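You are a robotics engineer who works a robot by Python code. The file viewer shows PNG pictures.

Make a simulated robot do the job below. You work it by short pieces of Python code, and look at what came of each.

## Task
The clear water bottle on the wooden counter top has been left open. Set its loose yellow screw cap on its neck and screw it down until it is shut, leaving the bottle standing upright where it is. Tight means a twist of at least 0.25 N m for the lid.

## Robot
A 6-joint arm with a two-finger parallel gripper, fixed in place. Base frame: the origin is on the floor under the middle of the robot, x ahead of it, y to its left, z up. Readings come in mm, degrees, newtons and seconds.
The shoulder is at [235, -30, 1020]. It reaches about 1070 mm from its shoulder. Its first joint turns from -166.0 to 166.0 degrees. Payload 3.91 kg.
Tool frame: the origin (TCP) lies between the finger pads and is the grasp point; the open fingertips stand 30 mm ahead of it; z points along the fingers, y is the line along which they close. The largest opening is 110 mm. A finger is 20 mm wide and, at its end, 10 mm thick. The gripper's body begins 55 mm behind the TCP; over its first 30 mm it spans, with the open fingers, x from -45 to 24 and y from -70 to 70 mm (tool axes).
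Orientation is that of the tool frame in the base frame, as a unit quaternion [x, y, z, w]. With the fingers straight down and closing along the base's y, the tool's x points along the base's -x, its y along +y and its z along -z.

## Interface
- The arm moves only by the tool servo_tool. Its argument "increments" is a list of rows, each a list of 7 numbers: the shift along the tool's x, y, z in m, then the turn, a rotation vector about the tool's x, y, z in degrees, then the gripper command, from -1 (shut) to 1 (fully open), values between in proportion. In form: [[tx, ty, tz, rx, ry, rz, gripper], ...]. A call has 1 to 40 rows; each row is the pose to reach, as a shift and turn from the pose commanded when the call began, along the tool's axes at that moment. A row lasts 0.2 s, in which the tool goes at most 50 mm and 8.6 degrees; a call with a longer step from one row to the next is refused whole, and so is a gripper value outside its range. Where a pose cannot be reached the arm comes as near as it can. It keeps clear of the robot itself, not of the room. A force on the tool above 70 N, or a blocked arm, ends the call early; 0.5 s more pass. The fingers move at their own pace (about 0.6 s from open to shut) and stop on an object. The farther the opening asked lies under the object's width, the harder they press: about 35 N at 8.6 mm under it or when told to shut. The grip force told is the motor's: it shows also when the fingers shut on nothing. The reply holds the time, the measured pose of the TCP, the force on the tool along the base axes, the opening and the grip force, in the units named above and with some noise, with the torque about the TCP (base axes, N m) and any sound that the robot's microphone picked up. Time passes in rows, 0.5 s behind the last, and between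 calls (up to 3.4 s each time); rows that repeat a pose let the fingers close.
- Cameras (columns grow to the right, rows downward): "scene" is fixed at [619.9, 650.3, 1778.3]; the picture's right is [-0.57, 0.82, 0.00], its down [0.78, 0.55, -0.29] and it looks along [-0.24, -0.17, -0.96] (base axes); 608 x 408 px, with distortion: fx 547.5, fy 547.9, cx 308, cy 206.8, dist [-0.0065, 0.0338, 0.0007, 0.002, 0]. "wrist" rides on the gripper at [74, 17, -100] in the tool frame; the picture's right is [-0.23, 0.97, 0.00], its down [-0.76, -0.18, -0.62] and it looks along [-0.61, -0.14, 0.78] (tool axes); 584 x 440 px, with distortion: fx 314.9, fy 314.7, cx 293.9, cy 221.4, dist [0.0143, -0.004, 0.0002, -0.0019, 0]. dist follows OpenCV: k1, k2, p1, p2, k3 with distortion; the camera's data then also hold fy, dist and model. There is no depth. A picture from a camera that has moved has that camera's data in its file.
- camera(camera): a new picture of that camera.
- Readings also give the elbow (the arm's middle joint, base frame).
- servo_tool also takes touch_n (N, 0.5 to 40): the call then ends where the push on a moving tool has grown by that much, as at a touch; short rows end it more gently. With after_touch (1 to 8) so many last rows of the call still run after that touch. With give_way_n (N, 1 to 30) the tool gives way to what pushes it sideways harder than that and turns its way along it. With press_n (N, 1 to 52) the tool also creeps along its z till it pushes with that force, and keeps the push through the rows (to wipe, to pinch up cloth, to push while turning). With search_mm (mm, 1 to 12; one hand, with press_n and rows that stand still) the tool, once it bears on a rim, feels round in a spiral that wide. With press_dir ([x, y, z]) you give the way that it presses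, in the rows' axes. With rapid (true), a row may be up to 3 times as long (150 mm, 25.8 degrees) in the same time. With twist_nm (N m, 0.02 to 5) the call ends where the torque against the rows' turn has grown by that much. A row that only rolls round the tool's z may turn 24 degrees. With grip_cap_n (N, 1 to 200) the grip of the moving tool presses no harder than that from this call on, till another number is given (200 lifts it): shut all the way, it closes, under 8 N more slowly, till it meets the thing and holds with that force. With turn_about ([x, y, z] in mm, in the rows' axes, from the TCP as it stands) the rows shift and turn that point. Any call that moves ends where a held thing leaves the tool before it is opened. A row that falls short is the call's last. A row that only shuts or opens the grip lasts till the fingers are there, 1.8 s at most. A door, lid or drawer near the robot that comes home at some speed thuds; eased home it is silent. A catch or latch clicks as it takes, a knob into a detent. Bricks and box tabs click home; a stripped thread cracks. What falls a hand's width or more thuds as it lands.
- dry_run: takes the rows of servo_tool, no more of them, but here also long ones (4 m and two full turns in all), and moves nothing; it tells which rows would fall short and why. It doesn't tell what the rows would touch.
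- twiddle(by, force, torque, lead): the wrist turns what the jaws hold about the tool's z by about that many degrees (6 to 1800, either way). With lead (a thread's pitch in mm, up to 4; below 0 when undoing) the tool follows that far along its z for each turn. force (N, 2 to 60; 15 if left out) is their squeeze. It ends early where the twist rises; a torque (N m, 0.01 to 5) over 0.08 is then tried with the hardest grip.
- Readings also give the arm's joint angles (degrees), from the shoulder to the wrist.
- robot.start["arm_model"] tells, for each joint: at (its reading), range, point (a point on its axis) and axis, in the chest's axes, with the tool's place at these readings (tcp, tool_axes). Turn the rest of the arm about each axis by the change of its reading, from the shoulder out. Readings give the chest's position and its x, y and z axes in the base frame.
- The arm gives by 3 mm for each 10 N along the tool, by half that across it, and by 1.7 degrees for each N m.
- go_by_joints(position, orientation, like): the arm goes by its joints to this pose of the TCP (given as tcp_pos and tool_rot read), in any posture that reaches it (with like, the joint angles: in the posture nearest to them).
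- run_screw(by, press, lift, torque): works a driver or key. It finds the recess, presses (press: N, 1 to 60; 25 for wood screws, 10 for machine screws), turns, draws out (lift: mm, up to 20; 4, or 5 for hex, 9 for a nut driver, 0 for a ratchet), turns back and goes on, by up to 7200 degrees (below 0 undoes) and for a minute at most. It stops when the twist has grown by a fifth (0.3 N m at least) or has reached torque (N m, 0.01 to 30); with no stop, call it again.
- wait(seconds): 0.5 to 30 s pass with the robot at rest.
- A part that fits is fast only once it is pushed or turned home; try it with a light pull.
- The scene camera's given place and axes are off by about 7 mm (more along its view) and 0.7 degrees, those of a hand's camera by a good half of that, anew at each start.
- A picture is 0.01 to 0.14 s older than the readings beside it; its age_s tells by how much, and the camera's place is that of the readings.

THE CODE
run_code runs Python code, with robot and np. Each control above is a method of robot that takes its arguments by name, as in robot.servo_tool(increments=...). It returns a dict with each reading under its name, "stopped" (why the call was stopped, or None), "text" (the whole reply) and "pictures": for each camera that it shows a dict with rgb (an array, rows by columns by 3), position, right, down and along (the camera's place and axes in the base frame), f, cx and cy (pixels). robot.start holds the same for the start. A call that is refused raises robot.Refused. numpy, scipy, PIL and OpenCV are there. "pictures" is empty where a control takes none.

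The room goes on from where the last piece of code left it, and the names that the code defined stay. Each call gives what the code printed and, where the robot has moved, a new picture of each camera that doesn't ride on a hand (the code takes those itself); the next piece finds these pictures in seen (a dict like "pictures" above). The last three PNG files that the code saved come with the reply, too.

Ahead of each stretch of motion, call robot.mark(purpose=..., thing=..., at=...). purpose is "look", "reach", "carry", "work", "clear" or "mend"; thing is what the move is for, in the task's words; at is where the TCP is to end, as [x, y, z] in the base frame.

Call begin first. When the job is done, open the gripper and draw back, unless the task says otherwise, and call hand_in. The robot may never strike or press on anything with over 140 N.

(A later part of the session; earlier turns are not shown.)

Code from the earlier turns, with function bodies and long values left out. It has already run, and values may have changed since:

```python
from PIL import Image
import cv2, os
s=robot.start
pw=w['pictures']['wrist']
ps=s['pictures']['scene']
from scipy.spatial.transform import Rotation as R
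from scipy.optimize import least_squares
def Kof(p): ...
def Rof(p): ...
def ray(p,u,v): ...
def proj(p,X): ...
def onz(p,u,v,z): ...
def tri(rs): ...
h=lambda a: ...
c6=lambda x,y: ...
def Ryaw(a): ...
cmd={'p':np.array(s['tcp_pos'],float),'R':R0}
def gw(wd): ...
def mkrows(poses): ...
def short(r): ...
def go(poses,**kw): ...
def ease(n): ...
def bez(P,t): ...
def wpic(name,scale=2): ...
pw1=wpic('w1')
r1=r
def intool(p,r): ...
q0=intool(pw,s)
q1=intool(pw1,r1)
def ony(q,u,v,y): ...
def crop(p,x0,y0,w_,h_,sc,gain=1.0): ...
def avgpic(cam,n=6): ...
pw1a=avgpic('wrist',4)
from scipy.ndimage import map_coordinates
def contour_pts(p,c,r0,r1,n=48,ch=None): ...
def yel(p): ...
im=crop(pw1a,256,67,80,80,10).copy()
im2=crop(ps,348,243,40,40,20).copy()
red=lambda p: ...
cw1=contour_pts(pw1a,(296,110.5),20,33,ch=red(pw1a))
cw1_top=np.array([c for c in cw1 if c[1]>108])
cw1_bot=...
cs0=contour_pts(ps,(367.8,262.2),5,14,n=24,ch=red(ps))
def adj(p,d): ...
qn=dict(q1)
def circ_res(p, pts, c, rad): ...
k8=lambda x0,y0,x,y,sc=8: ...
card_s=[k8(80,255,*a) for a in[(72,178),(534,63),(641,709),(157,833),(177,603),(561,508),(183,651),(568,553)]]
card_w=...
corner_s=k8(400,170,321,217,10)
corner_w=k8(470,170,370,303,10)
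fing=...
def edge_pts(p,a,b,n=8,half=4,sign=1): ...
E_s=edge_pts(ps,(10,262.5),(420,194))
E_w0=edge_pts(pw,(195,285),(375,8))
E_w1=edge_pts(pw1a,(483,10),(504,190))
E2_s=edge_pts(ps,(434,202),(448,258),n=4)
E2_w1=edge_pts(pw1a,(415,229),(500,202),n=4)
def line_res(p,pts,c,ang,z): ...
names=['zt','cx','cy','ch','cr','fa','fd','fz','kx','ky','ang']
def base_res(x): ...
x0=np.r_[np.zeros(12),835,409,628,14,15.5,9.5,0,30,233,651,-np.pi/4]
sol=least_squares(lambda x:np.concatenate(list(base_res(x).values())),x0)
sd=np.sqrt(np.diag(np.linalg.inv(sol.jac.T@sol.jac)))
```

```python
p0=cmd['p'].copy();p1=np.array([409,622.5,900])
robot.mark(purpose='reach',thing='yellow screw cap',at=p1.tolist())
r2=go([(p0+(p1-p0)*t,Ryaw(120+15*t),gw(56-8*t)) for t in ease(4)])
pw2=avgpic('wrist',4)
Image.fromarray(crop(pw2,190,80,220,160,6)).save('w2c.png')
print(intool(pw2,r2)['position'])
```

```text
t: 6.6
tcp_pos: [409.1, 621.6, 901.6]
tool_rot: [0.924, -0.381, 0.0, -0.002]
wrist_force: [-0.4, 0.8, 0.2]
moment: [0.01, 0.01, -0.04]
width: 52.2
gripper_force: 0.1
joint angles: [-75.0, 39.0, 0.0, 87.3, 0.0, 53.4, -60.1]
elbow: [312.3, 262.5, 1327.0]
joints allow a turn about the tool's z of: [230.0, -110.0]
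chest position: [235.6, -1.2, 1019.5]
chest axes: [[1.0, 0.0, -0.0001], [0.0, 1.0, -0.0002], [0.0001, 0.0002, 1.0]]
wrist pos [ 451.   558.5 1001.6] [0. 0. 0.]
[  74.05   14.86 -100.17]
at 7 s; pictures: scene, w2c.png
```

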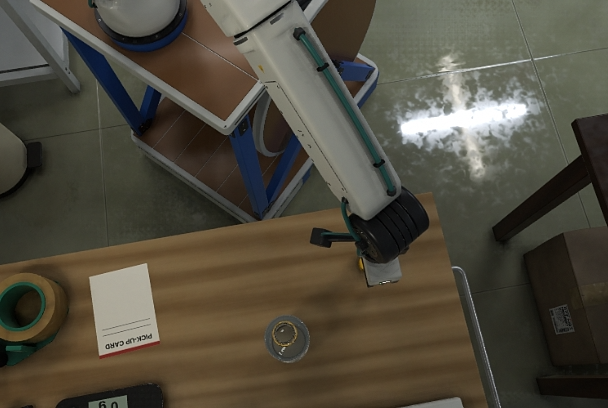

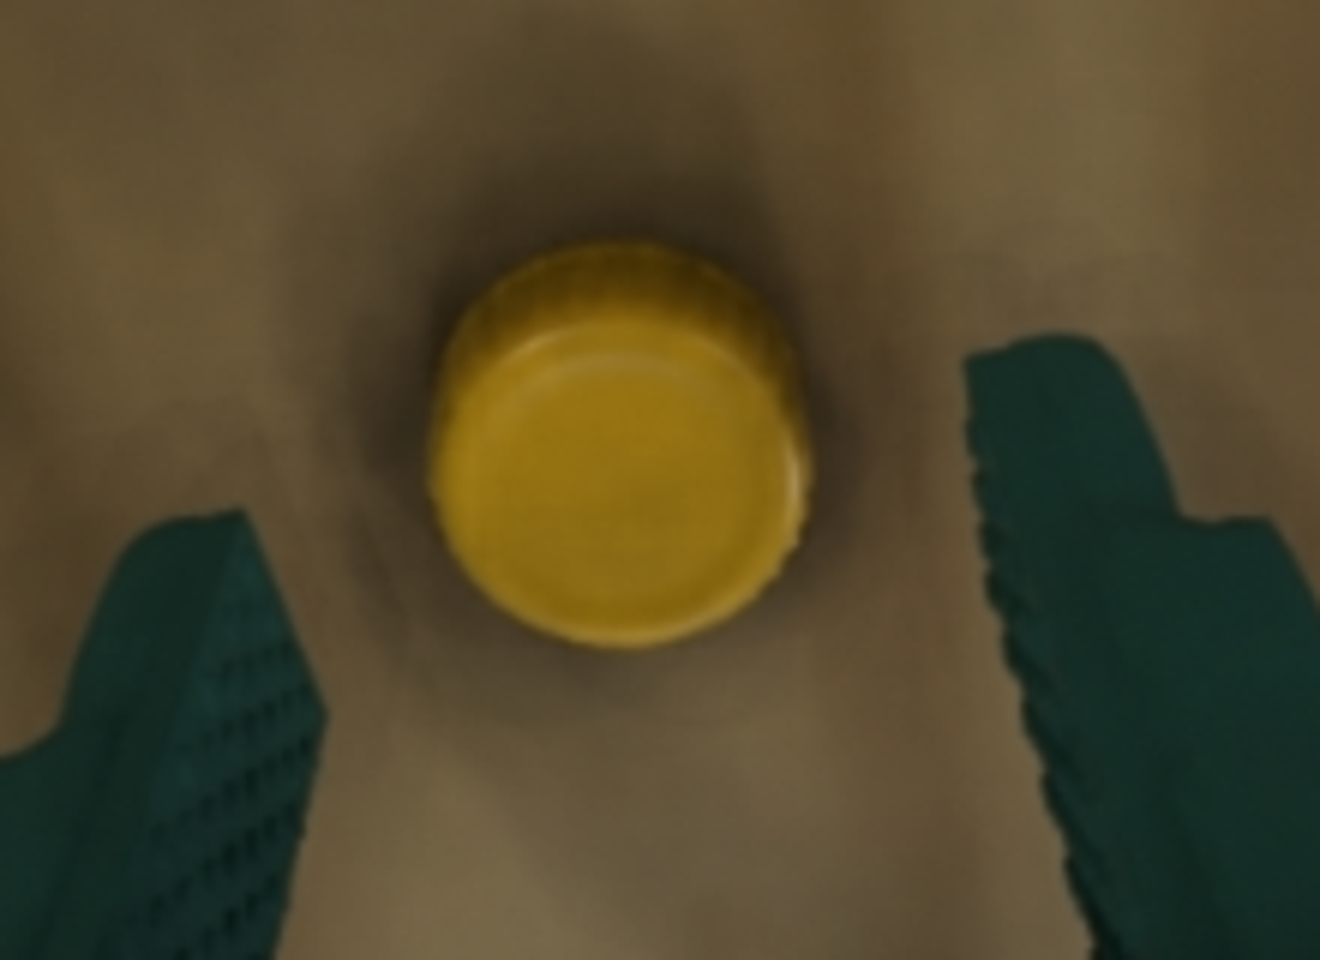

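```python
c2=k8(190,80,621,478,6)
cw2=contour_pts(pw2,c2,22,40,ch=red(pw2))
cw2_top=np.array([c for c in cw2 if c[1]>c2[1]-1])
cw2_bot=np.array([k8(190,80,x,y,6) for x,y in [(620,238),(540,256),(480,298),(450,345),(700,257),(760,300),(790,350)]])
im=crop(pw2,250,110,90,90,10,1.5).copy()
for u,v in np.r_[cw2_top,cw2_bot]: cv2.circle(im,(int((u-250+.5)*10),int((v-110+.5)*10)),2,(255,0,0),-1)
fing+= [(k8(190,80,244,509,6),52.2,-1,1),(k8(190,80,329,712,6),52.2,-1,-1),(k8(190,80,963,358,6),52.2,1,1)]
def res2(x):
    res=base_res(x);v=dict(zip(names,x[12:]));W2=adj(pw2,x[6:12])
    top=np.array([v['cx'],v['cy'],v['zt']+v['ch']-.7]);bot=np.array([v['cx'],v['cy'],v['zt']])
    res['cap2']=np.r_[circ_res(W2,cw2_top,top,v['cr'])/.6,circ_res(W2,cw2_bot,bot,v['cr'])/.6]
    return res
sol=least_squares(lambda x:np.concatenate(list(res2(x).values())),sol.x)
sd=np.sqrt(np.diag(np.linalg.inv(sol.jac.T@sol.jac)))
print(sol.x[:6],sol.x[6:12]);print(sd[:12]);print({n:(round(float(a),2),round(float(b),2)) for n,a,b in zip(names,sol.x[12:],sd[12:])})
rr=res2(sol.x)
for k in('prior','cap','cap2','fing'): print(k,rr[k])
def toolpose(p):
    Rt=Rof(p)@np.linalg.inv(Rof(qn)); return p['position']-Rt@qn['position'],R.from_matrix(Rt)
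for p,r_ in((pw,s),(pw1a,r1),(pw2,r2)):
    a,b=toolpose(p);print(a,a-r_['tcp_pos'],b.apply([0,0,1])*57.3)
Image.fromarray(im).save('a.png')
```

```text
[  0.04  -2.64 -13.65   0.09  -0.34  -0.05] [ 1.29 -0.81  7.17 -0.83 -0.23 -0.27]
[2.62 2.68 3.05 0.16 0.15 0.17 0.37 0.67 1.09 0.13 0.14 0.09]
{'zt': (848.34, 1.31), 'cx': (410.75, 0.24), 'cy': (623.53, 0.38), 'ch': (14.52, 0.63), 'cr': (14.83, 0.11), 'fa': (9.32, 0.13), 'fd': (0.17, 0.25), 'fz': (29.74, 0.93), 'kx': (234.5, 1.03), 'ky': (646.63, 0.63), 'ang': (-0.79, 0.0)}
prior [ 0.01 -0.88 -2.28  0.24 -0.85 -0.14  0.64 -0.4   1.79 -3.32 -0.93 -1.09
 -0.26  0.17]
cap [ 1.39  1.66  0.91  0.99  1.23  0.09  0.3  -0.   -0.15 -0.65 -0.81 -0.44
 -0.95 -0.75 -1.43 -1.39 -0.82 -1.46 -1.38 -0.76 -0.64 -1.01 -1.17 -0.64
  0.74  0.59  0.39  0.61  0.57  0.82  0.63  0.45 -0.16  0.28  0.41  0.24
  0.36  0.61  0.46  1.01  0.73  1.11  0.78  0.88  0.32  0.48  0.29  0.26
  0.27  0.46  0.04  0.26 -0.04 -0.6  -0.    0.21]
cap2 [-3.27 -0.97 -0.96  0.11  0.12 -0.32 -0.38  0.27 -0.66  0.2   0.53  1.29
  1.06  1.43  0.81  0.6   0.22  0.48  0.25  0.15  0.04  0.51 -0.47 -0.6
  1.96 -0.93 -0.62  0.68  1.65 -1.4  -0.73 -0.31]
fing [-1.31 -0.53 -1.21 -0.51  0.93 -0.17  0.63  0.07  0.2  -0.38  0.46 -0.11
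 -1.5   0.4   0.34 -0.2  -0.34 -0.38 -1.15  0.38]
[ 456.04  308.67 1282.23] [2.14 0.27 2.33] [  0.01  -0.06 -57.3 ]
[410.67 627.84 951.6 ] [ 1.87 -0.06  0.9 ] [ -0.25   0.08 -57.3 ]
[410.73 623.1  901.75] [1.63 1.5  0.15] [  0.13   0.21 -57.3 ]
at 7 s; pictures: a.png
```

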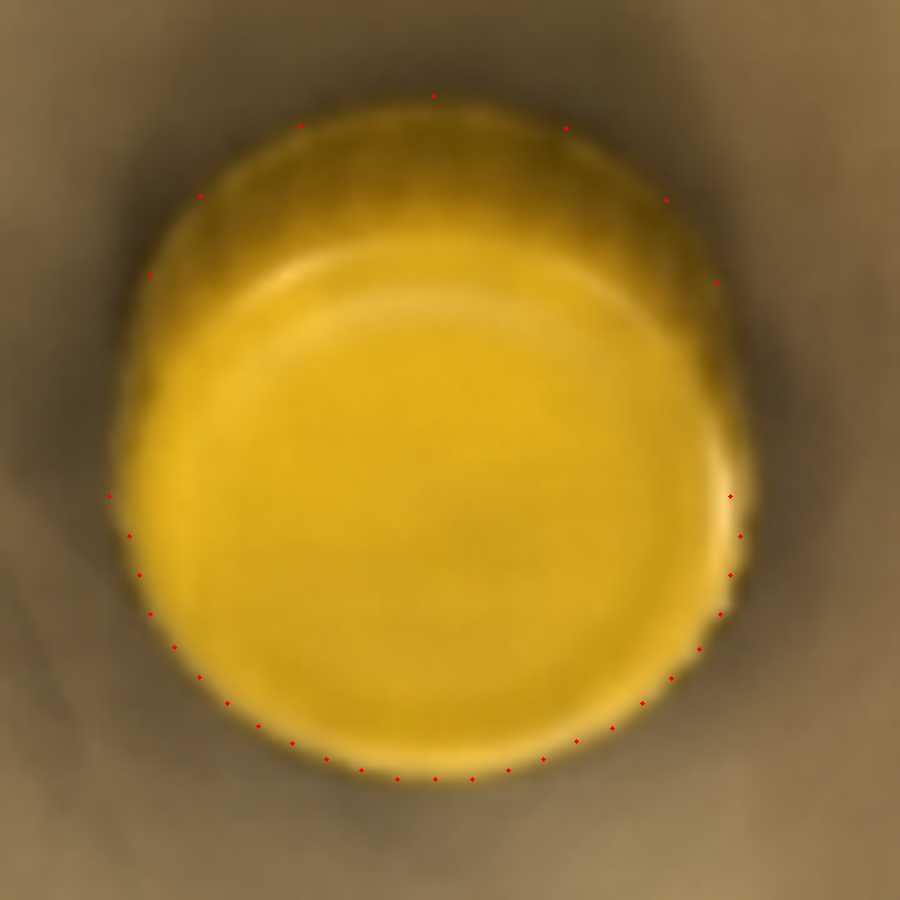

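```python
def shift(p,d):
    q=dict(p);q['position']=p['position']+d[:3]
    Rn=R.from_rotvec(d[3:],degrees=True).as_matrix()@Rof(p);q['right'],q['down'],q['along']=Rn.T
    return q
pw_o,pw1_o,pw2_o=pw,pw1a,pw2
def res3(x,sig=1.0):
    global pw,pw1a,pw2
    e=x[23:].reshape(3,6)
    pw,pw1a,pw2=shift(pw_o,e[0]),shift(pw1_o,e[1]),shift(pw2_o,e[2])
    res=res2(x[:23]);res['pp']=(e/(sig*np.array([1,1,1,.12,.12,.12]))).ravel()
    return res
for sig in(.5,1,2):
    sol3=least_squares(lambda x:np.concatenate(list(res3(x,sig).values())),np.r_[sol.x,np.zeros(18)],loss='soft_l1')
    x=sol3.x;rr=res3(x,sig);v=dict(zip(names,x[12:23]))
    print(sig,sol3.cost,x[:6],x[6:12]);print({n:round(float(a),2) for n,a in v.items()});print(x[23:].reshape(3,6))
    a,b=toolpose(pw2);print('cap bottom in tool',b.inv().apply(np.array([v['cx'],v['cy'],v['zt']])-a))
pw,pw1a,pw2=pw_o,pw1_o,pw2_o
```

```text
0.5 22.85459280585037 [-0.97 -0.43 -2.23  0.21 -0.19  0.12] [ 0.75  0.92  5.44 -0.19 -0.1  -0.14]
{'zt': 847.98, 'cx': 410.84, 'cy': 623.02, 'ch': 14.05, 'cr': 15.13, 'fa': 9.41, 'fd': 0.76, 'fz': 30.04, 'kx': 233.51, 'ky': 646.09, 'ang': -0.79}
[[ 0.1  -0.   -0.03 -0.   -0.01 -0.  ]
 [ 0.04  0.72  0.12  0.02 -0.   -0.01]
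 [-0.15 -0.59 -0.11 -0.02  0.    0.01]]
cap bottom in tool [-0.15 -0.36 53.65]
1 21.63192557435862 [-1.02 -0.41 -2.31  0.21 -0.18  0.11] [ 0.71  1.08  5.37 -0.13 -0.09 -0.15]
{'zt': 847.85, 'cx': 410.68, 'cy': 623.05, 'ch': 14.07, 'cr': 15.15, 'fa': 9.42, 'fd': 0.79, 'fz': 30.06, 'kx': 233.23, 'ky': 646.07, 'ang': -0.79}
[[ 0.38 -0.03 -0.12 -0.02 -0.02 -0.01]
 [-0.13  0.82  0.12  0.02  0.   -0.01]
 [-0.28 -0.59 -0.08 -0.02  0.    0.01]]
cap bottom in tool [-0.18 -0.38 53.8 ]
2 20.944791286510565 [-1.05 -0.48 -2.52  0.22 -0.18  0.08] [ 0.63  1.26  5.26 -0.06 -0.06 -0.15]
{'zt': 847.96, 'cx': 410.38, 'cy': 623.01, 'ch': 14.09, 'cr': 15.16, 'fa': 9.42, 'fd': 0.84, 'fz': 30.09, 'kx': 232.93, 'ky': 645.93, 'ang': -0.79}
[[ 1.    0.08 -0.46 -0.05 -0.04 -0.02]
 [-0.47  1.    0.14  0.    0.   -0.01]
 [-0.62 -0.57  0.   -0.02  0.    0.02]]
cap bottom in tool [-0.12 -0.37 53.77]
at 7 s; pictures: none, as the robot has not moved
```

```python
p0=cmd['p'].copy();p1=np.array([409.1,622.7,879.6])
robot.mark(purpose='reach',thing='yellow screw cap',at=p1.tolist())
poses=[(p0+(p1-p0)*t,Ryaw(135),gw(48-4*t)) for t in ease(3)]+[(p1,Ryaw(135),-1)]
r3=go(poses)
pw3=avgpic('wrist',4)
Image.fromarray(crop(pw3,190,80,220,160,6,1.3)).save('w3c.png')
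print(toolpose(pw3)[0])
```

```text
t: 8.8
tcp_pos: [410.0, 621.9, 880.8]
tool_rot: [0.924, -0.381, 0.0, -0.002]
wrist_force: [-0.4, -0.1, -0.5]
moment: [0.0, 0.01, 0.02]
width: 30.3
gripper_force: 34.6
joint angles: [-75.0, 40.7, 0.0, 87.5, 0.0, 51.6, -60.2]
elbow: [313.1, 273.0, 1317.8]
joints allow a turn about the tool's z of: [230.0, -110.0]
chest position: [235.6, -1.2, 1019.5]
chest axes: [[1.0, 0.0, -0.0001], [0.0, 1.0, -0.0001], [0.0001, 0.0001, 1.0]]
wrist pos [451.7 559.6 980.3] [0. 0. 0.]
[411.38 624.05 880.36]
at 9 s; pictures: scene, w3c.png
```

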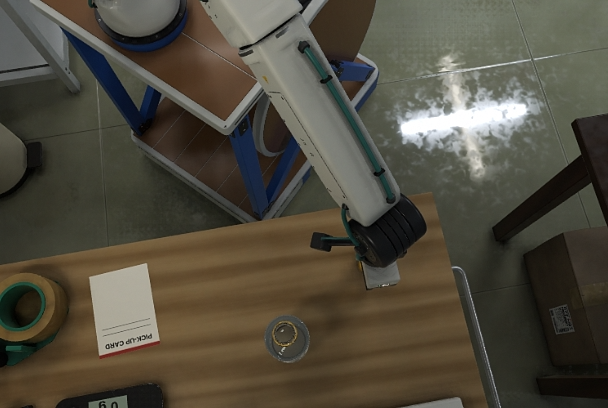

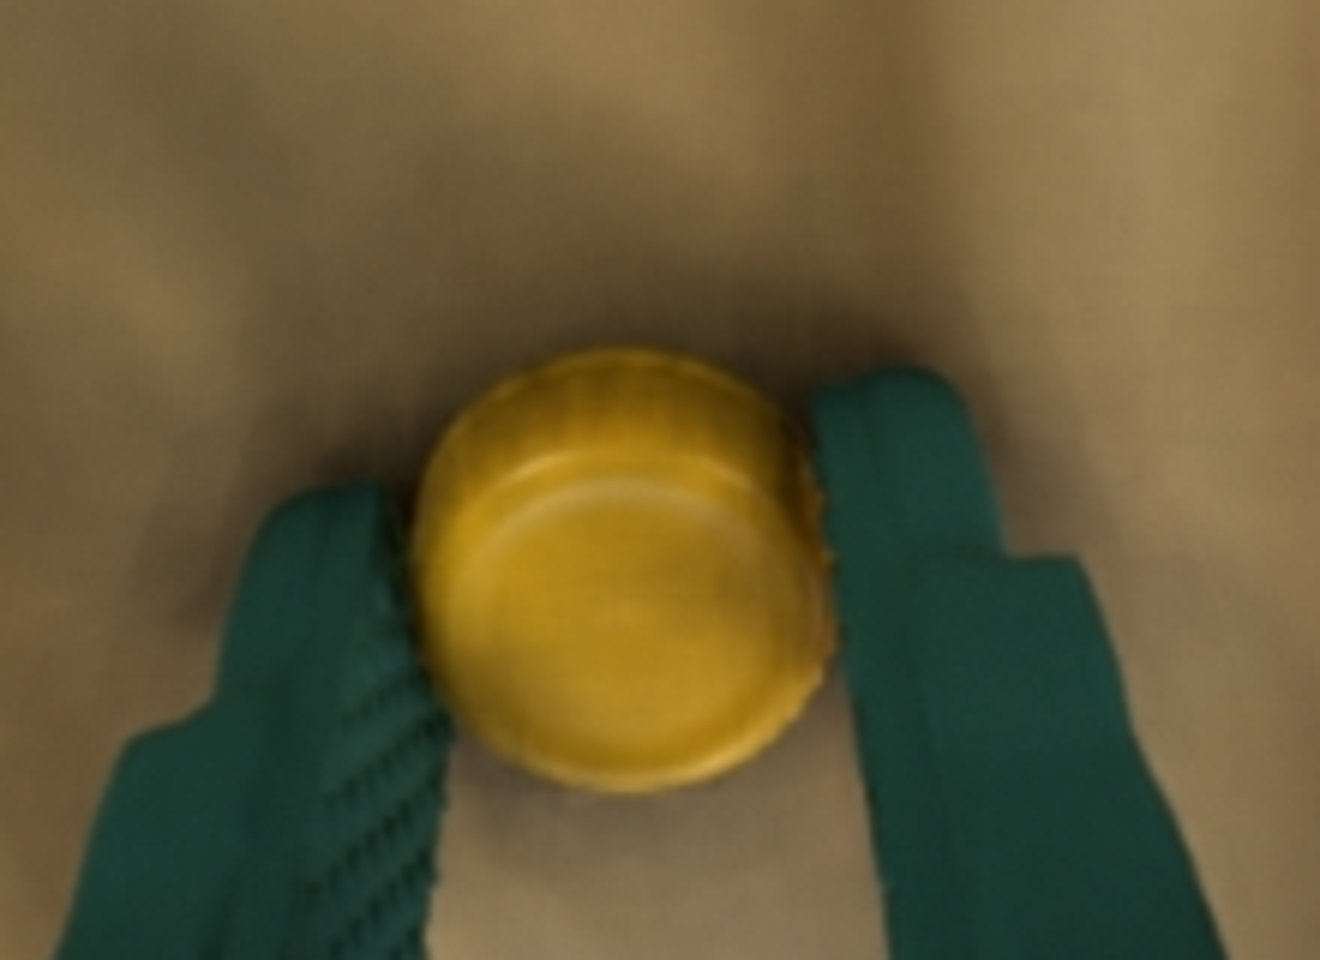

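```python
sol3=least_squares(lambda x:np.concatenate(list(res3(x,1).values())),np.r_[sol.x,np.zeros(18)],loss='soft_l1')
pw,pw1a,pw2=pw_o,pw1_o,pw2_o
DS,DW=sol3.x[:6],sol3.x[6:12]
Q=adj(qn,DW);S=adj(ps,DS);W0=adj(pw,DW)
c3=k8(190,80,622,615,6)
cw3=contour_pts(pw3,c3,22,42,ch=red(pw3))
cw3_top=np.array([c for c in cw3 if c[1]>c3[1]+8])
cw3_bot=np.array([k8(190,80,x,y,6) for x,y in [(620,346),(540,362),(480,400),(435,465),(700,361),(760,400),(795,445)]])
def f(x): return np.r_[circ_res(Q,cw3_top,np.array([x[0],x[1],x[2]-x[4]+.7]),x[3]),circ_res(Q,cw3_bot,x[:3],x[3]),(x[3]-15.2)/.1]
so=least_squares(f,[0,0,33,15.2,14],loss='soft_l1');print(so.x,f(so.x))
# neck ring
ring_s=k8(230,220,329,681,6)
print('ring',tri([ray(S,*ring_s),ray(W0,*h((1148,273)))]))
def circle(c,rad,n=60):
    a=np.linspace(0,2*np.pi,n);return np.c_[c[0]+rad*np.cos(a),c[1]+rad*np.sin(a),np.full(n,c[2])]
def draw(im,p,X,x0,y0,sc,col):
    for u,v in proj(p,X): cv2.circle(im,(int((u-x0+.5)*sc),int((v-y0+.5)*sc)),1,col,-1)
N=tri([ray(S,*ring_s),ray(W0,*h((1148,273)))])[0]
im=crop(pw,444,40,140,140,8,1.2).copy()
draw(im,W0,circle(N,15.5),444,40,8,(255,0,0));draw(im,W0,circle([N[0],N[1],848],31),444,40,8,(255,0,0));draw(im,W0,circle(N+[0,0,12],13),444,40,8,(0,255,255))
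Image.fromarray(im).save('a.png')
```

```text
[-1.34 -0.37 35.24 15.2  14.73] [ 0.16  0.1   0.59  0.16  0.17 -0.1  -0.   -0.39 -0.32  0.21  0.07  0.26
 -0.21 -0.35 -0.64 -0.33 11.33  4.58  0.24 -2.78 -1.42  0.07  0.13  0.26
  0.6  -0.05 -0.39 -0.48  0.  ]
ring (array([ 594.91,  590.44, 1048.69]), [0.04360166388570469, 0.04360166388584762])
at 9 s; pictures: a.png
```

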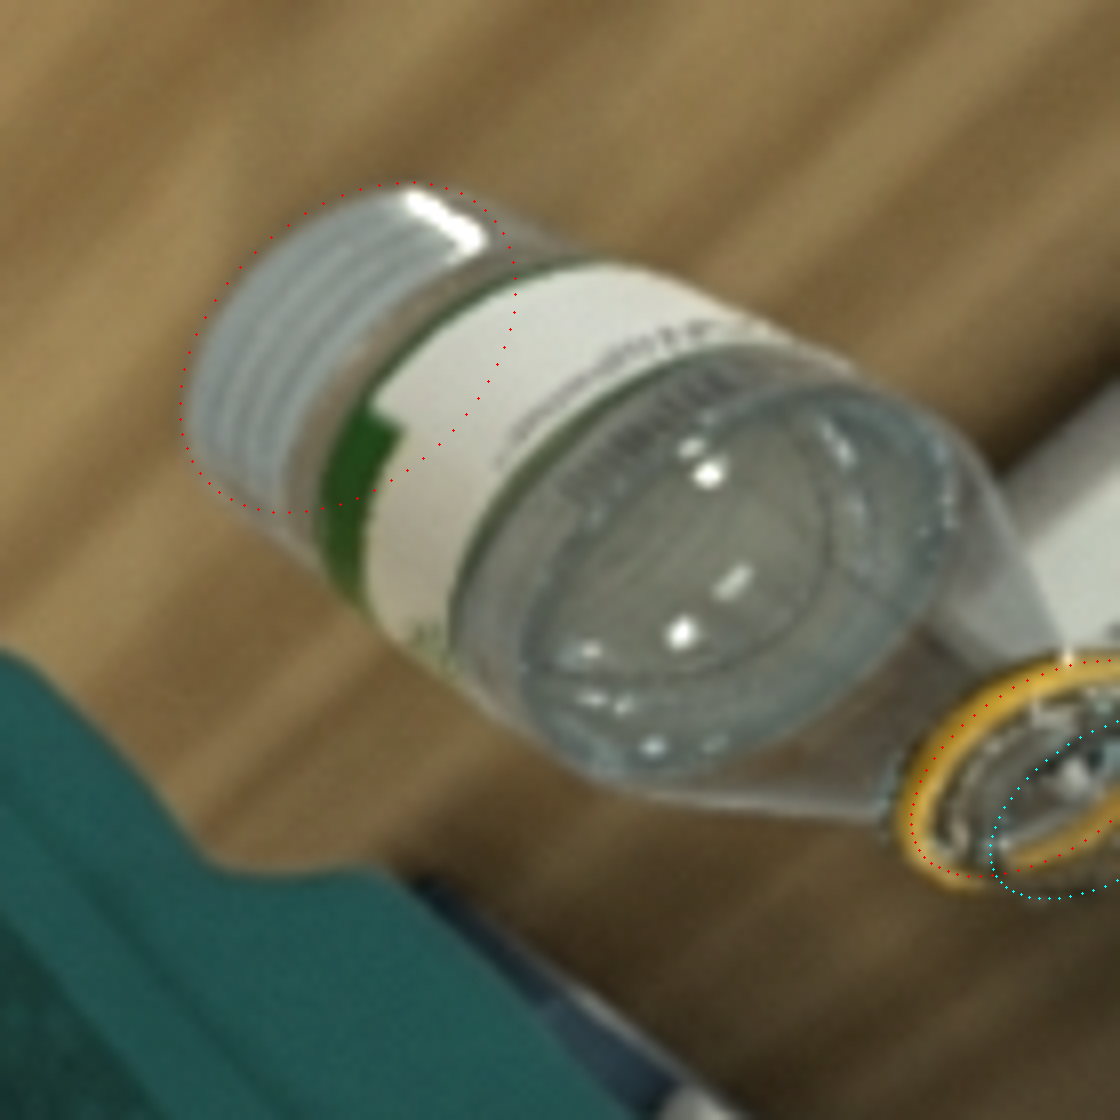

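```python
hover=np.array([593.2,589.5,1122.])
P2=[cmd['p'],[409.1,622.7,1080],[430,619,1200],[585,591,1165],hover]
ts=ease(16)
poses2=[(bez(P2,t),Ryaw(135+85*np.clip((t-.05)/.95,0,1)),-1) for t in ts]
rows=np.array(mkrows(poses2))
print(np.linalg.norm(np.diff(np.r_[np.zeros((1,3)),rows[:,:3]],axis=0),axis=1).max(),np.abs(np.diff(rows[:,5])).max())
for p,Rr,g in poses2:
    c=p+Rr.apply([74,17,-100]);print(p,'tcp-bottle %.0f'%np.linalg.norm(p[:2]-N[:2]),'cam-bottle %.0f z %.0f'%(np.linalg.norm(c[:2]-N[:2]),c[2]))
print(robot.dry_run(increments=rows.tolist())['text'])
```

```text
0.03888888457031851 7.15991509772919
[409.28 622.67 907.86] tcp-bottle 188 cam-bottle 149 z 1008
[410.16 622.51 941.6 ] tcp-bottle 188 cam-bottle 145 z 1042
[412.42 622.11 978.94] tcp-bottle 185 cam-bottle 137 z 1079
[ 416.95  621.3  1017.56] tcp-bottle 181 cam-bottle 126 z 1118
[ 424.7   619.9  1054.86] tcp-bottle 173 cam-bottle 112 z 1155
[ 436.46  617.79 1088.35] tcp-bottle 161 cam-bottle 95 z 1188
[ 452.5   614.9  1115.96] tcp-bottle 144 cam-bottle 74 z 1216
[ 472.42  611.31 1136.35] tcp-bottle 124 cam-bottle 50 z 1236
[ 495.04  607.23 1149.11] tcp-bottle 101 cam-bottle 25 z 1249
[ 518.57  602.99 1154.73] tcp-bottle 77 cam-bottle 8 z 1255
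[ 540.93  598.95 1154.45] tcp-bottle 55 cam-bottle 25 z 1254
[ 560.23  595.46 1149.97] tcp-bottle 35 cam-bottle 44 z 1250
[ 575.16  592.77 1143.09] tcp-bottle 20 cam-bottle 58 z 1243
[ 585.26  590.94 1135.4 ] tcp-bottle 10 cam-bottle 67 z 1235
[ 590.92  589.91 1128.11] tcp-bottle 4 cam-bottle 72 z 1228
[ 593.2  589.5 1122. ] tcp-bottle 2 cam-bottle 74 z 1222
every row is in reach
at 9 s; pictures: scene
```

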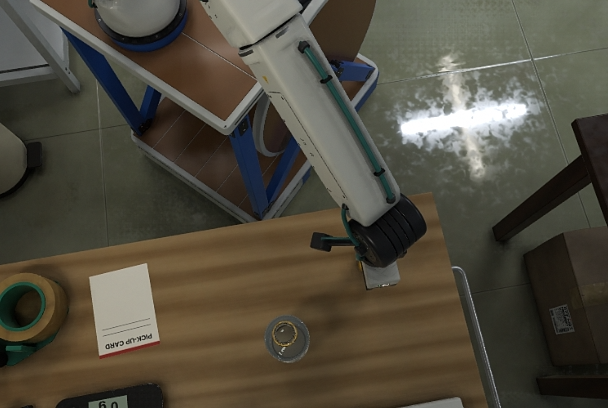

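```python
hover=np.array([593.2,589.5,1135.])
P2=[cmd['p'],[409.1,622.7,1080],[430,619,1200],[585,591,1170],hover]
poses2=[(bez(P2,t),Ryaw(135+85*np.clip((t-.05)/.95,0,1)),-1) for t in ease(16)]
robot.mark(purpose='carry',thing='yellow screw cap',at=hover.tolist())
r4=go(poses2)
pw4=avgpic('wrist',6)
Image.fromarray(crop(pw4,190,40,220,200,5,1.2)).save('w4c.png')
Image.fromarray(crop(pw4,0,0,584,440,2)).save('w4.png')
print(toolpose(pw4)[0],toolpose(pw4)[1].apply([0,0,57.3]))
```

```text
t: 12.4
tcp_pos: [595.4, 588.9, 1135.0]
tool_rot: [0.941, 0.339, -0.002, 0.001]
wrist_force: [-0.3, -0.6, 0.3]
moment: [0.03, -0.01, -0.01]
width: 30.3
gripper_force: 35.2
joint angles: [-59.8, 35.7, 0.0, 60.3, 0.2, 84.1, -159.9]
elbow: [380.2, 216.5, 1347.5]
joints allow a turn about the tool's z of: [330.0, -10.0]
chest position: [235.6, -1.2, 1019.5]
chest axes: [[1.0, 0.0, -0.0001], [0.0, 1.0, -0.0001], [0.0001, 0.0001, 1.0]]
wrist pos [ 663.6  623.2 1236.5] [0. 0. 0.]
[ 595.49  589.11 1136.67] [ -0.17   0.04 -57.3 ]
at 12 s; pictures: scene, w4c.png, w4.png
```

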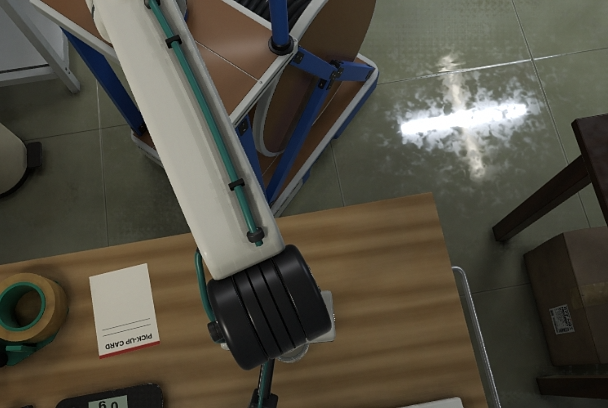

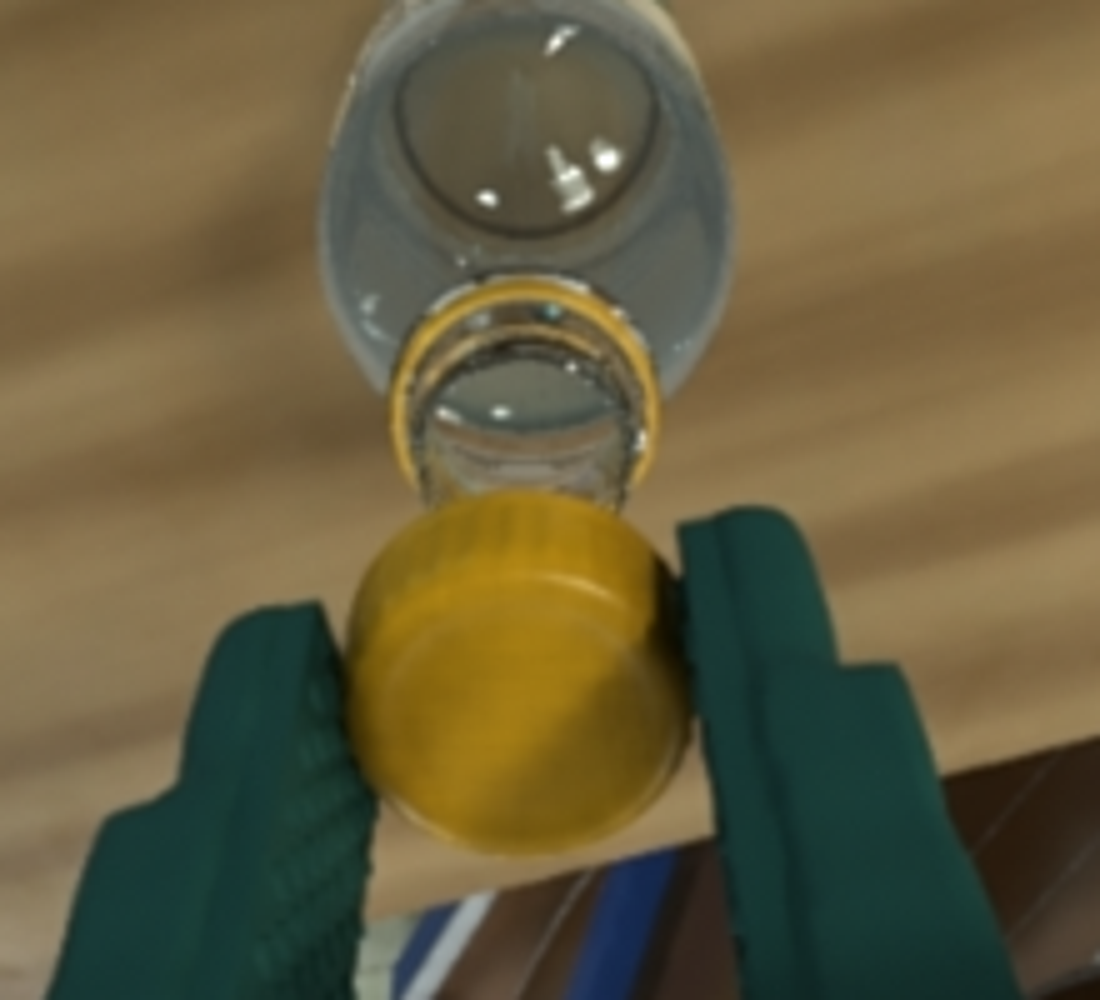

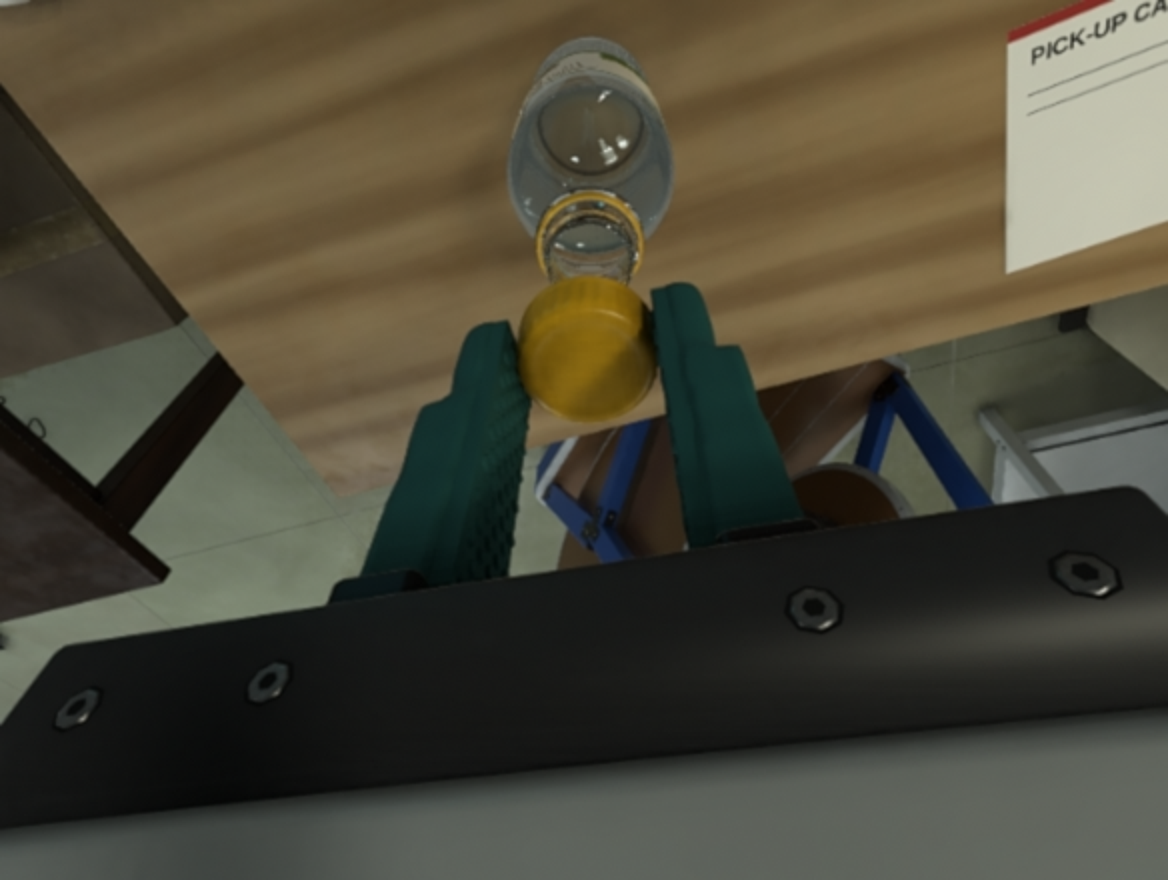

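```python
W4=adj(pw4,DW)
im=crop(pw4,255,85,80,70,14,1.3).copy()
Image.fromarray(im).save('b.png')
draw(im,W4,circle(N,15.5),255,85,14,(255,0,0));draw(im,W4,circle(N+[0,0,13],12.5),255,85,14,(0,255,255))
Image.fromarray(im).save('a.png')
Image.fromarray(np.hstack([crop(pw4,490,5,60,140,6),crop(pw4,245,5,100,140,6,1.3)])).save('c.png')
print(tri([ray(S,*ring_s),ray(W0,*h((1148,273))),ray(W4,*k8(190,40,526,415,5))]))
```

```text
(array([ 595.03,  589.77, 1049.05]), [0.7342809280947964, 0.4705293192120569, 1.1485722238110114])
at 12 s; pictures: b.png, a.png, c.png
```

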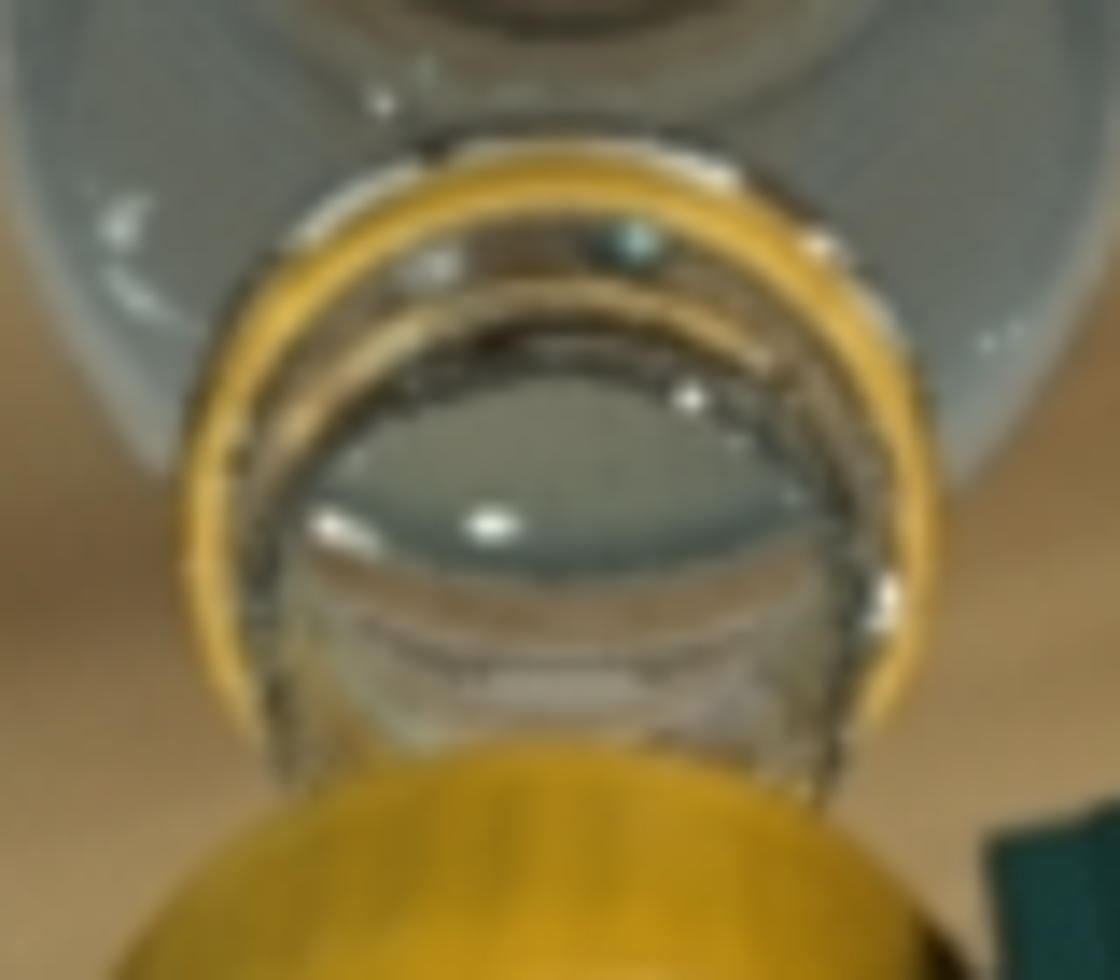

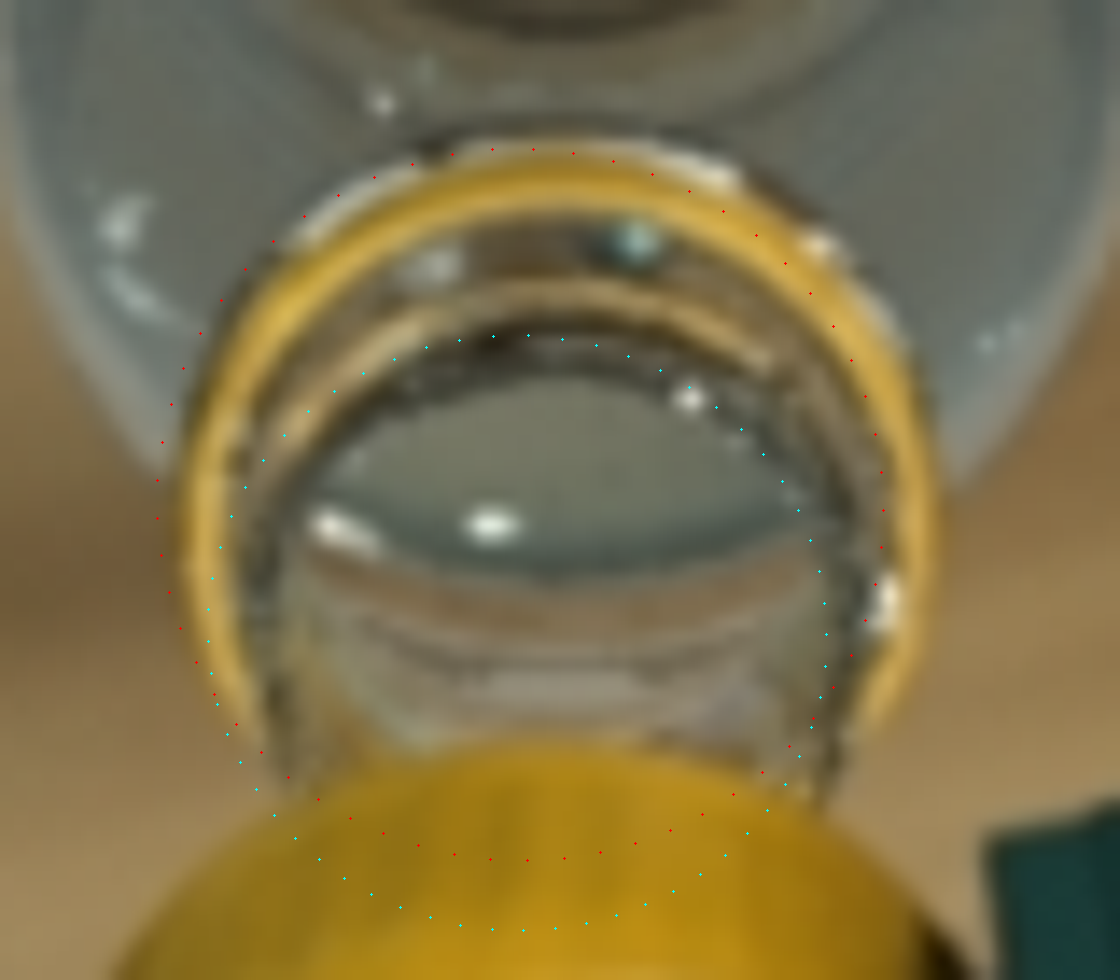

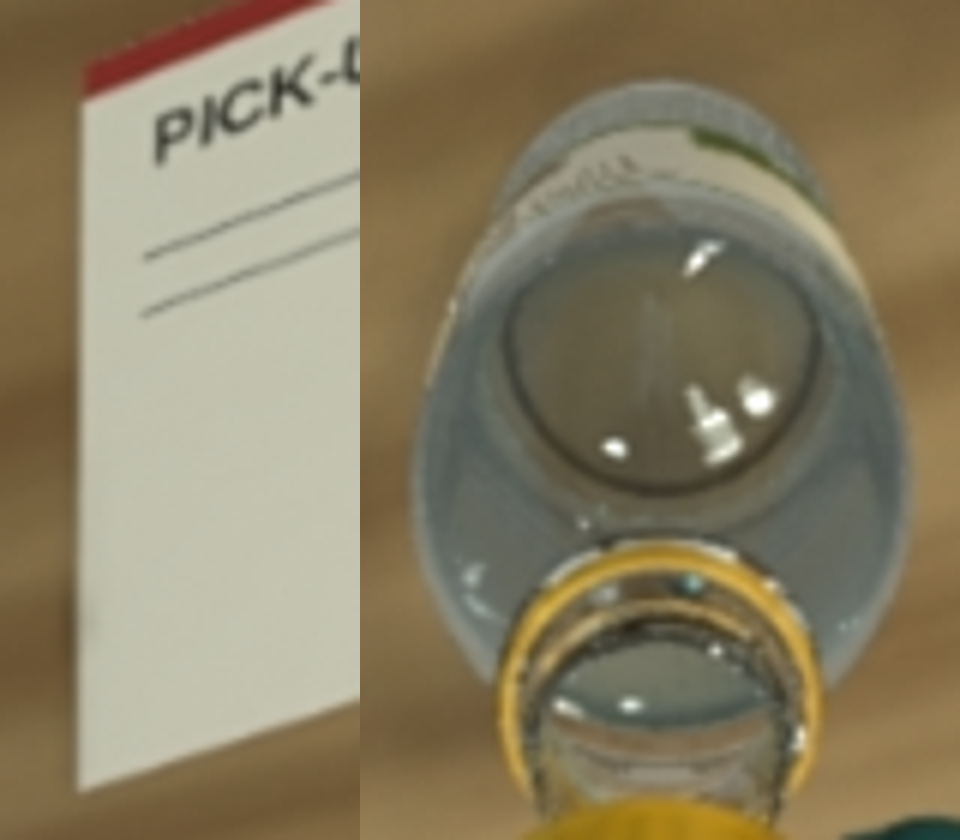

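```python
def ridge(p,pts,half=2.0,cen=None):
    im=p['rgb'].astype(float);f=im[...,0]-im[...,2];out=[]
    for c in pts:
        d=c-cen;d/=np.linalg.norm(d);rr=np.arange(-half,half+.01,.1)
        val=map_coordinates(f,[c[1]+rr*d[1],c[0]+rr*d[0]],order=3)
        wv=np.clip(val-(val.max()*.6+val.min()*.4),0,None);out.append(c+d*(wv@rr)/wv.sum())
    return np.array(out)
rg4=ridge(pw4,np.array([k8(255,85,x,y,14) for x,y in[(225,680),(203,580),(203,480),(235,375),(290,295),(370,230),(460,192),(560,180),(660,195),(750,235),(830,305),(885,385),(915,470),(920,560),(895,680)]]),2.5,np.array(k8(255,85,560,530,14)))
rgs=ridge(ps,np.array([(ring_s[0]+11.8*np.cos(a),ring_s[1]+12*np.sin(a)) for a in np.linspace(0,6.28,20,endpoint=False)]),2.5,np.array(ring_s))
rg0=ridge(pw,np.array([k8(444,40,x,y) for x,y in[(940,868),(915,830),(920,780),(950,730),(1000,690),(1050,668),(1100,662),(1060,845),(1105,815)]]),2.0,np.array(k8(444,40,1050,770)))
card4={1:k8(490,5,79,795,6),2:k8(490,5,84,67,6),5:k8(490,5,139,318,6),7:k8(490,5,143,261,6)}
E_w4=edge_pts(pw4,(385,194),(578,145),n=6)
pw4_o=pw4
def res4(x,sig=1.0):
    res=res3(x[:41],sig);v=dict(zip(names,x[12:23]))
    e=x[41:47];c=x[47:50];rad=x[50]
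    S_,W0_,W4_=adj(ps,x[:6]),adj(pw,x[6:12]),adj(shift(pw4_o,e),x[6:12])
    res['pp4']=e/(sig*np.array([1,1,1,.12,.12,.12]))
    res['card4']=np.concatenate([proj(W4_,onz(S_,*card_s[i],v['zt']+.5))[0]-b for i,b in card4.items()])/.8
    res['ring']=np.r_[circ_res(W4_,rg4,c,rad)/.5,circ_res(S_,rgs,c,rad)/.7,circ_res(W0_,rg0,c,rad)/.8]
    res['e4']=line_res(W4_,E_w4,np.array([v['kx'],v['ky']]),v['ang'],v['zt'])/1.5
    return res
for sig in (.5,1):
    sol4=least_squares(lambda x:np.concatenate(list(res4(x,sig).values())),np.r_[sol3.x,np.zeros(6),N,15.5],loss='soft_l1')
    x=sol4.x;rr=res4(x,sig);sd=np.sqrt(np.diag(np.linalg.inv(sol4.jac.T@sol4.jac)))
    print(x[:6],x[6:12]);print({n:round(float(a),2) for n,a in zip(names,x[12:23])});print(x[23:47].reshape(4,6));print('ring',x[47:],sd[47:])
    print(rr['card4'],rr['ring'],rr['e4'])
    a,b=toolpose(shift(pw4_o,x[41:47]));print('ring in tool',b.inv().apply(x[47:50]-a),'world offset',x[47:50]-a)
    Q=adj(qn,x[6:12]);so=least_squares(f,[0,0,33,15.2,14],loss='soft_l1');print('cap in tool',so.x)
pw,pw1a,pw2=pw_o,pw1_o,pw2_o
```

```text
[-3.84 -2.35 -1.14  0.11 -0.06  0.13] [ 0.63  0.8   5.16 -0.25 -0.07 -0.11]
{'zt': 849.73, 'cx': 411.17, 'cy': 622.26, 'ch': 13.75, 'cr': 15.04, 'fa': 9.43, 'fd': 0.83, 'fz': 30.05, 'kx': 234.97, 'ky': 645.24, 'ang': -0.79}
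[[ 0.09 -0.09 -0.02 -0.01  0.   -0.01]
 [ 0.2   0.49  0.09  0.02 -0.01 -0.01]
 [-0.22 -0.7  -0.03 -0.02  0.01  0.01]
 [-0.08  0.25 -0.07 -0.    0.   -0.  ]]
ring [ 595.07  588.88 1050.52   15.2 ] [0.53 0.54 1.4  0.12]
[ 0.14 -0.77  0.02  0.34  0.07 -0.8  -0.42 -0.31] [ 1.19  0.07  0.12 -0.16 -0.06 -0.31  0.1   0.41  0.28  0.36 -0.27 -0.17
  0.11  0.33  0.83  0.29 -0.2  -0.31 -0.2  -0.16 -0.2  -0.25 -0.07 -0.02
 -0.04 -0.18 -0.48 -0.51 -0.57 -0.23 -0.24 -0.21 -0.28 -0.09  0.09  0.26
 -0.44 -0.56 -0.11 -0.04 -0.19 -0.42 -1.18 -1.06] [0.49 0.32 0.49 0.57 0.39 0.71]
ring in tool [-0.4   0.39 86.09] world offset [ -0.33  -0.49 -86.09]
cap in tool [-1.32 -0.39 35.23 15.2  14.79]
[-3.27 -1.98 -1.31  0.14 -0.09  0.1 ] [ 0.49  0.85  5.06 -0.24 -0.01 -0.11]
{'zt': 849.73, 'cx': 411.13, 'cy': 622.31, 'ch': 13.79, 'cr': 15.05, 'fa': 9.44, 'fd': 0.86, 'fz': 30.06, 'kx': 234.77, 'ky': 645.23, 'ang': -0.79}
[[ 0.23 -0.16  0.02 -0.03 -0.   -0.02]
 [ 0.18  0.59  0.11  0.02 -0.01 -0.02]
 [-0.24 -0.68  0.09 -0.02  0.    0.01]
 [-0.18  0.58 -0.32 -0.01  0.02 -0.  ]]
ring [ 595.05  589.19 1050.52   15.2 ] [0.8  0.87 1.68 0.13]
[ 0.1  -0.77 -0.01  0.35  0.03 -0.79 -0.45 -0.3 ] [ 1.18  0.07  0.12 -0.15 -0.05 -0.3   0.11  0.41  0.27  0.34 -0.3  -0.2
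  0.08  0.3   0.79  0.28 -0.21 -0.33 -0.22 -0.17 -0.2  -0.25 -0.06 -0.
 -0.02 -0.16 -0.45 -0.48 -0.54 -0.21 -0.22 -0.2  -0.27 -0.09  0.08  0.39
 -0.32 -0.47 -0.08 -0.05 -0.24 -0.51 -1.11 -1.04] [0.53 0.35 0.5  0.57 0.38 0.69]
ring in tool [-0.29  0.45 85.86] world offset [ -0.22  -0.49 -85.86]
cap in tool [-1.27 -0.38 35.17 15.2  14.8 ]
at 12 s; pictures: none, as the robot has not moved
```

```python
DS,DW=sol4.x[:6],sol4.x[6:12];Q=adj(qn,DW);NR=sol4.x[47:50];RR=sol4.x[50]
p0=cmd['p'].copy();p1=p0+[0.5,-0.4,-32]
robot.mark(purpose='carry',thing='yellow screw cap',at=p1.tolist())
r5=go([(p0+(p1-p0)*t,Ryaw(220),-1) for t in ease(4)])
pw5=avgpic('wrist',6)
print(toolpose(pw5)[0],toolpose(pw5)[1].apply([0,0,57.3]))
im=crop(pw5,245,105,100,110,10,1.3).copy()
draw(im,adj(pw5,DW),circle(NR,RR),245,105,10,(255,0,0))
Image.fromarray(im).save('a.png')
```

```text
t: 13.6
tcp_pos: [595.1, 587.6, 1104.1]
tool_rot: [0.939, 0.343, -0.002, 0.0]
wrist_force: [0.2, -0.3, -0.1]
moment: [0.0, 0.04, -0.03]
width: 30.3
gripper_force: 34.6
joint angles: [-59.7, 35.9, 0.0, 64.2, 0.2, 80.0, -160.5]
elbow: [378.1, 217.4, 1343.7]
joints allow a turn about the tool's z of: [330.0, -10.0]
chest position: [235.6, -1.3, 1019.5]
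chest axes: [[1.0, 0.0, -0.0001], [0.0, 1.0, -0.0001], [0.0001, 0.0001, 1.0]]
wrist pos [ 663.7  623.9 1204.9] [0. 0. 0.]
[ 595.83  588.97 1105.21] [ -0.21  -0.11 -57.3 ]
at 14 s; pictures: scene, a.png
```

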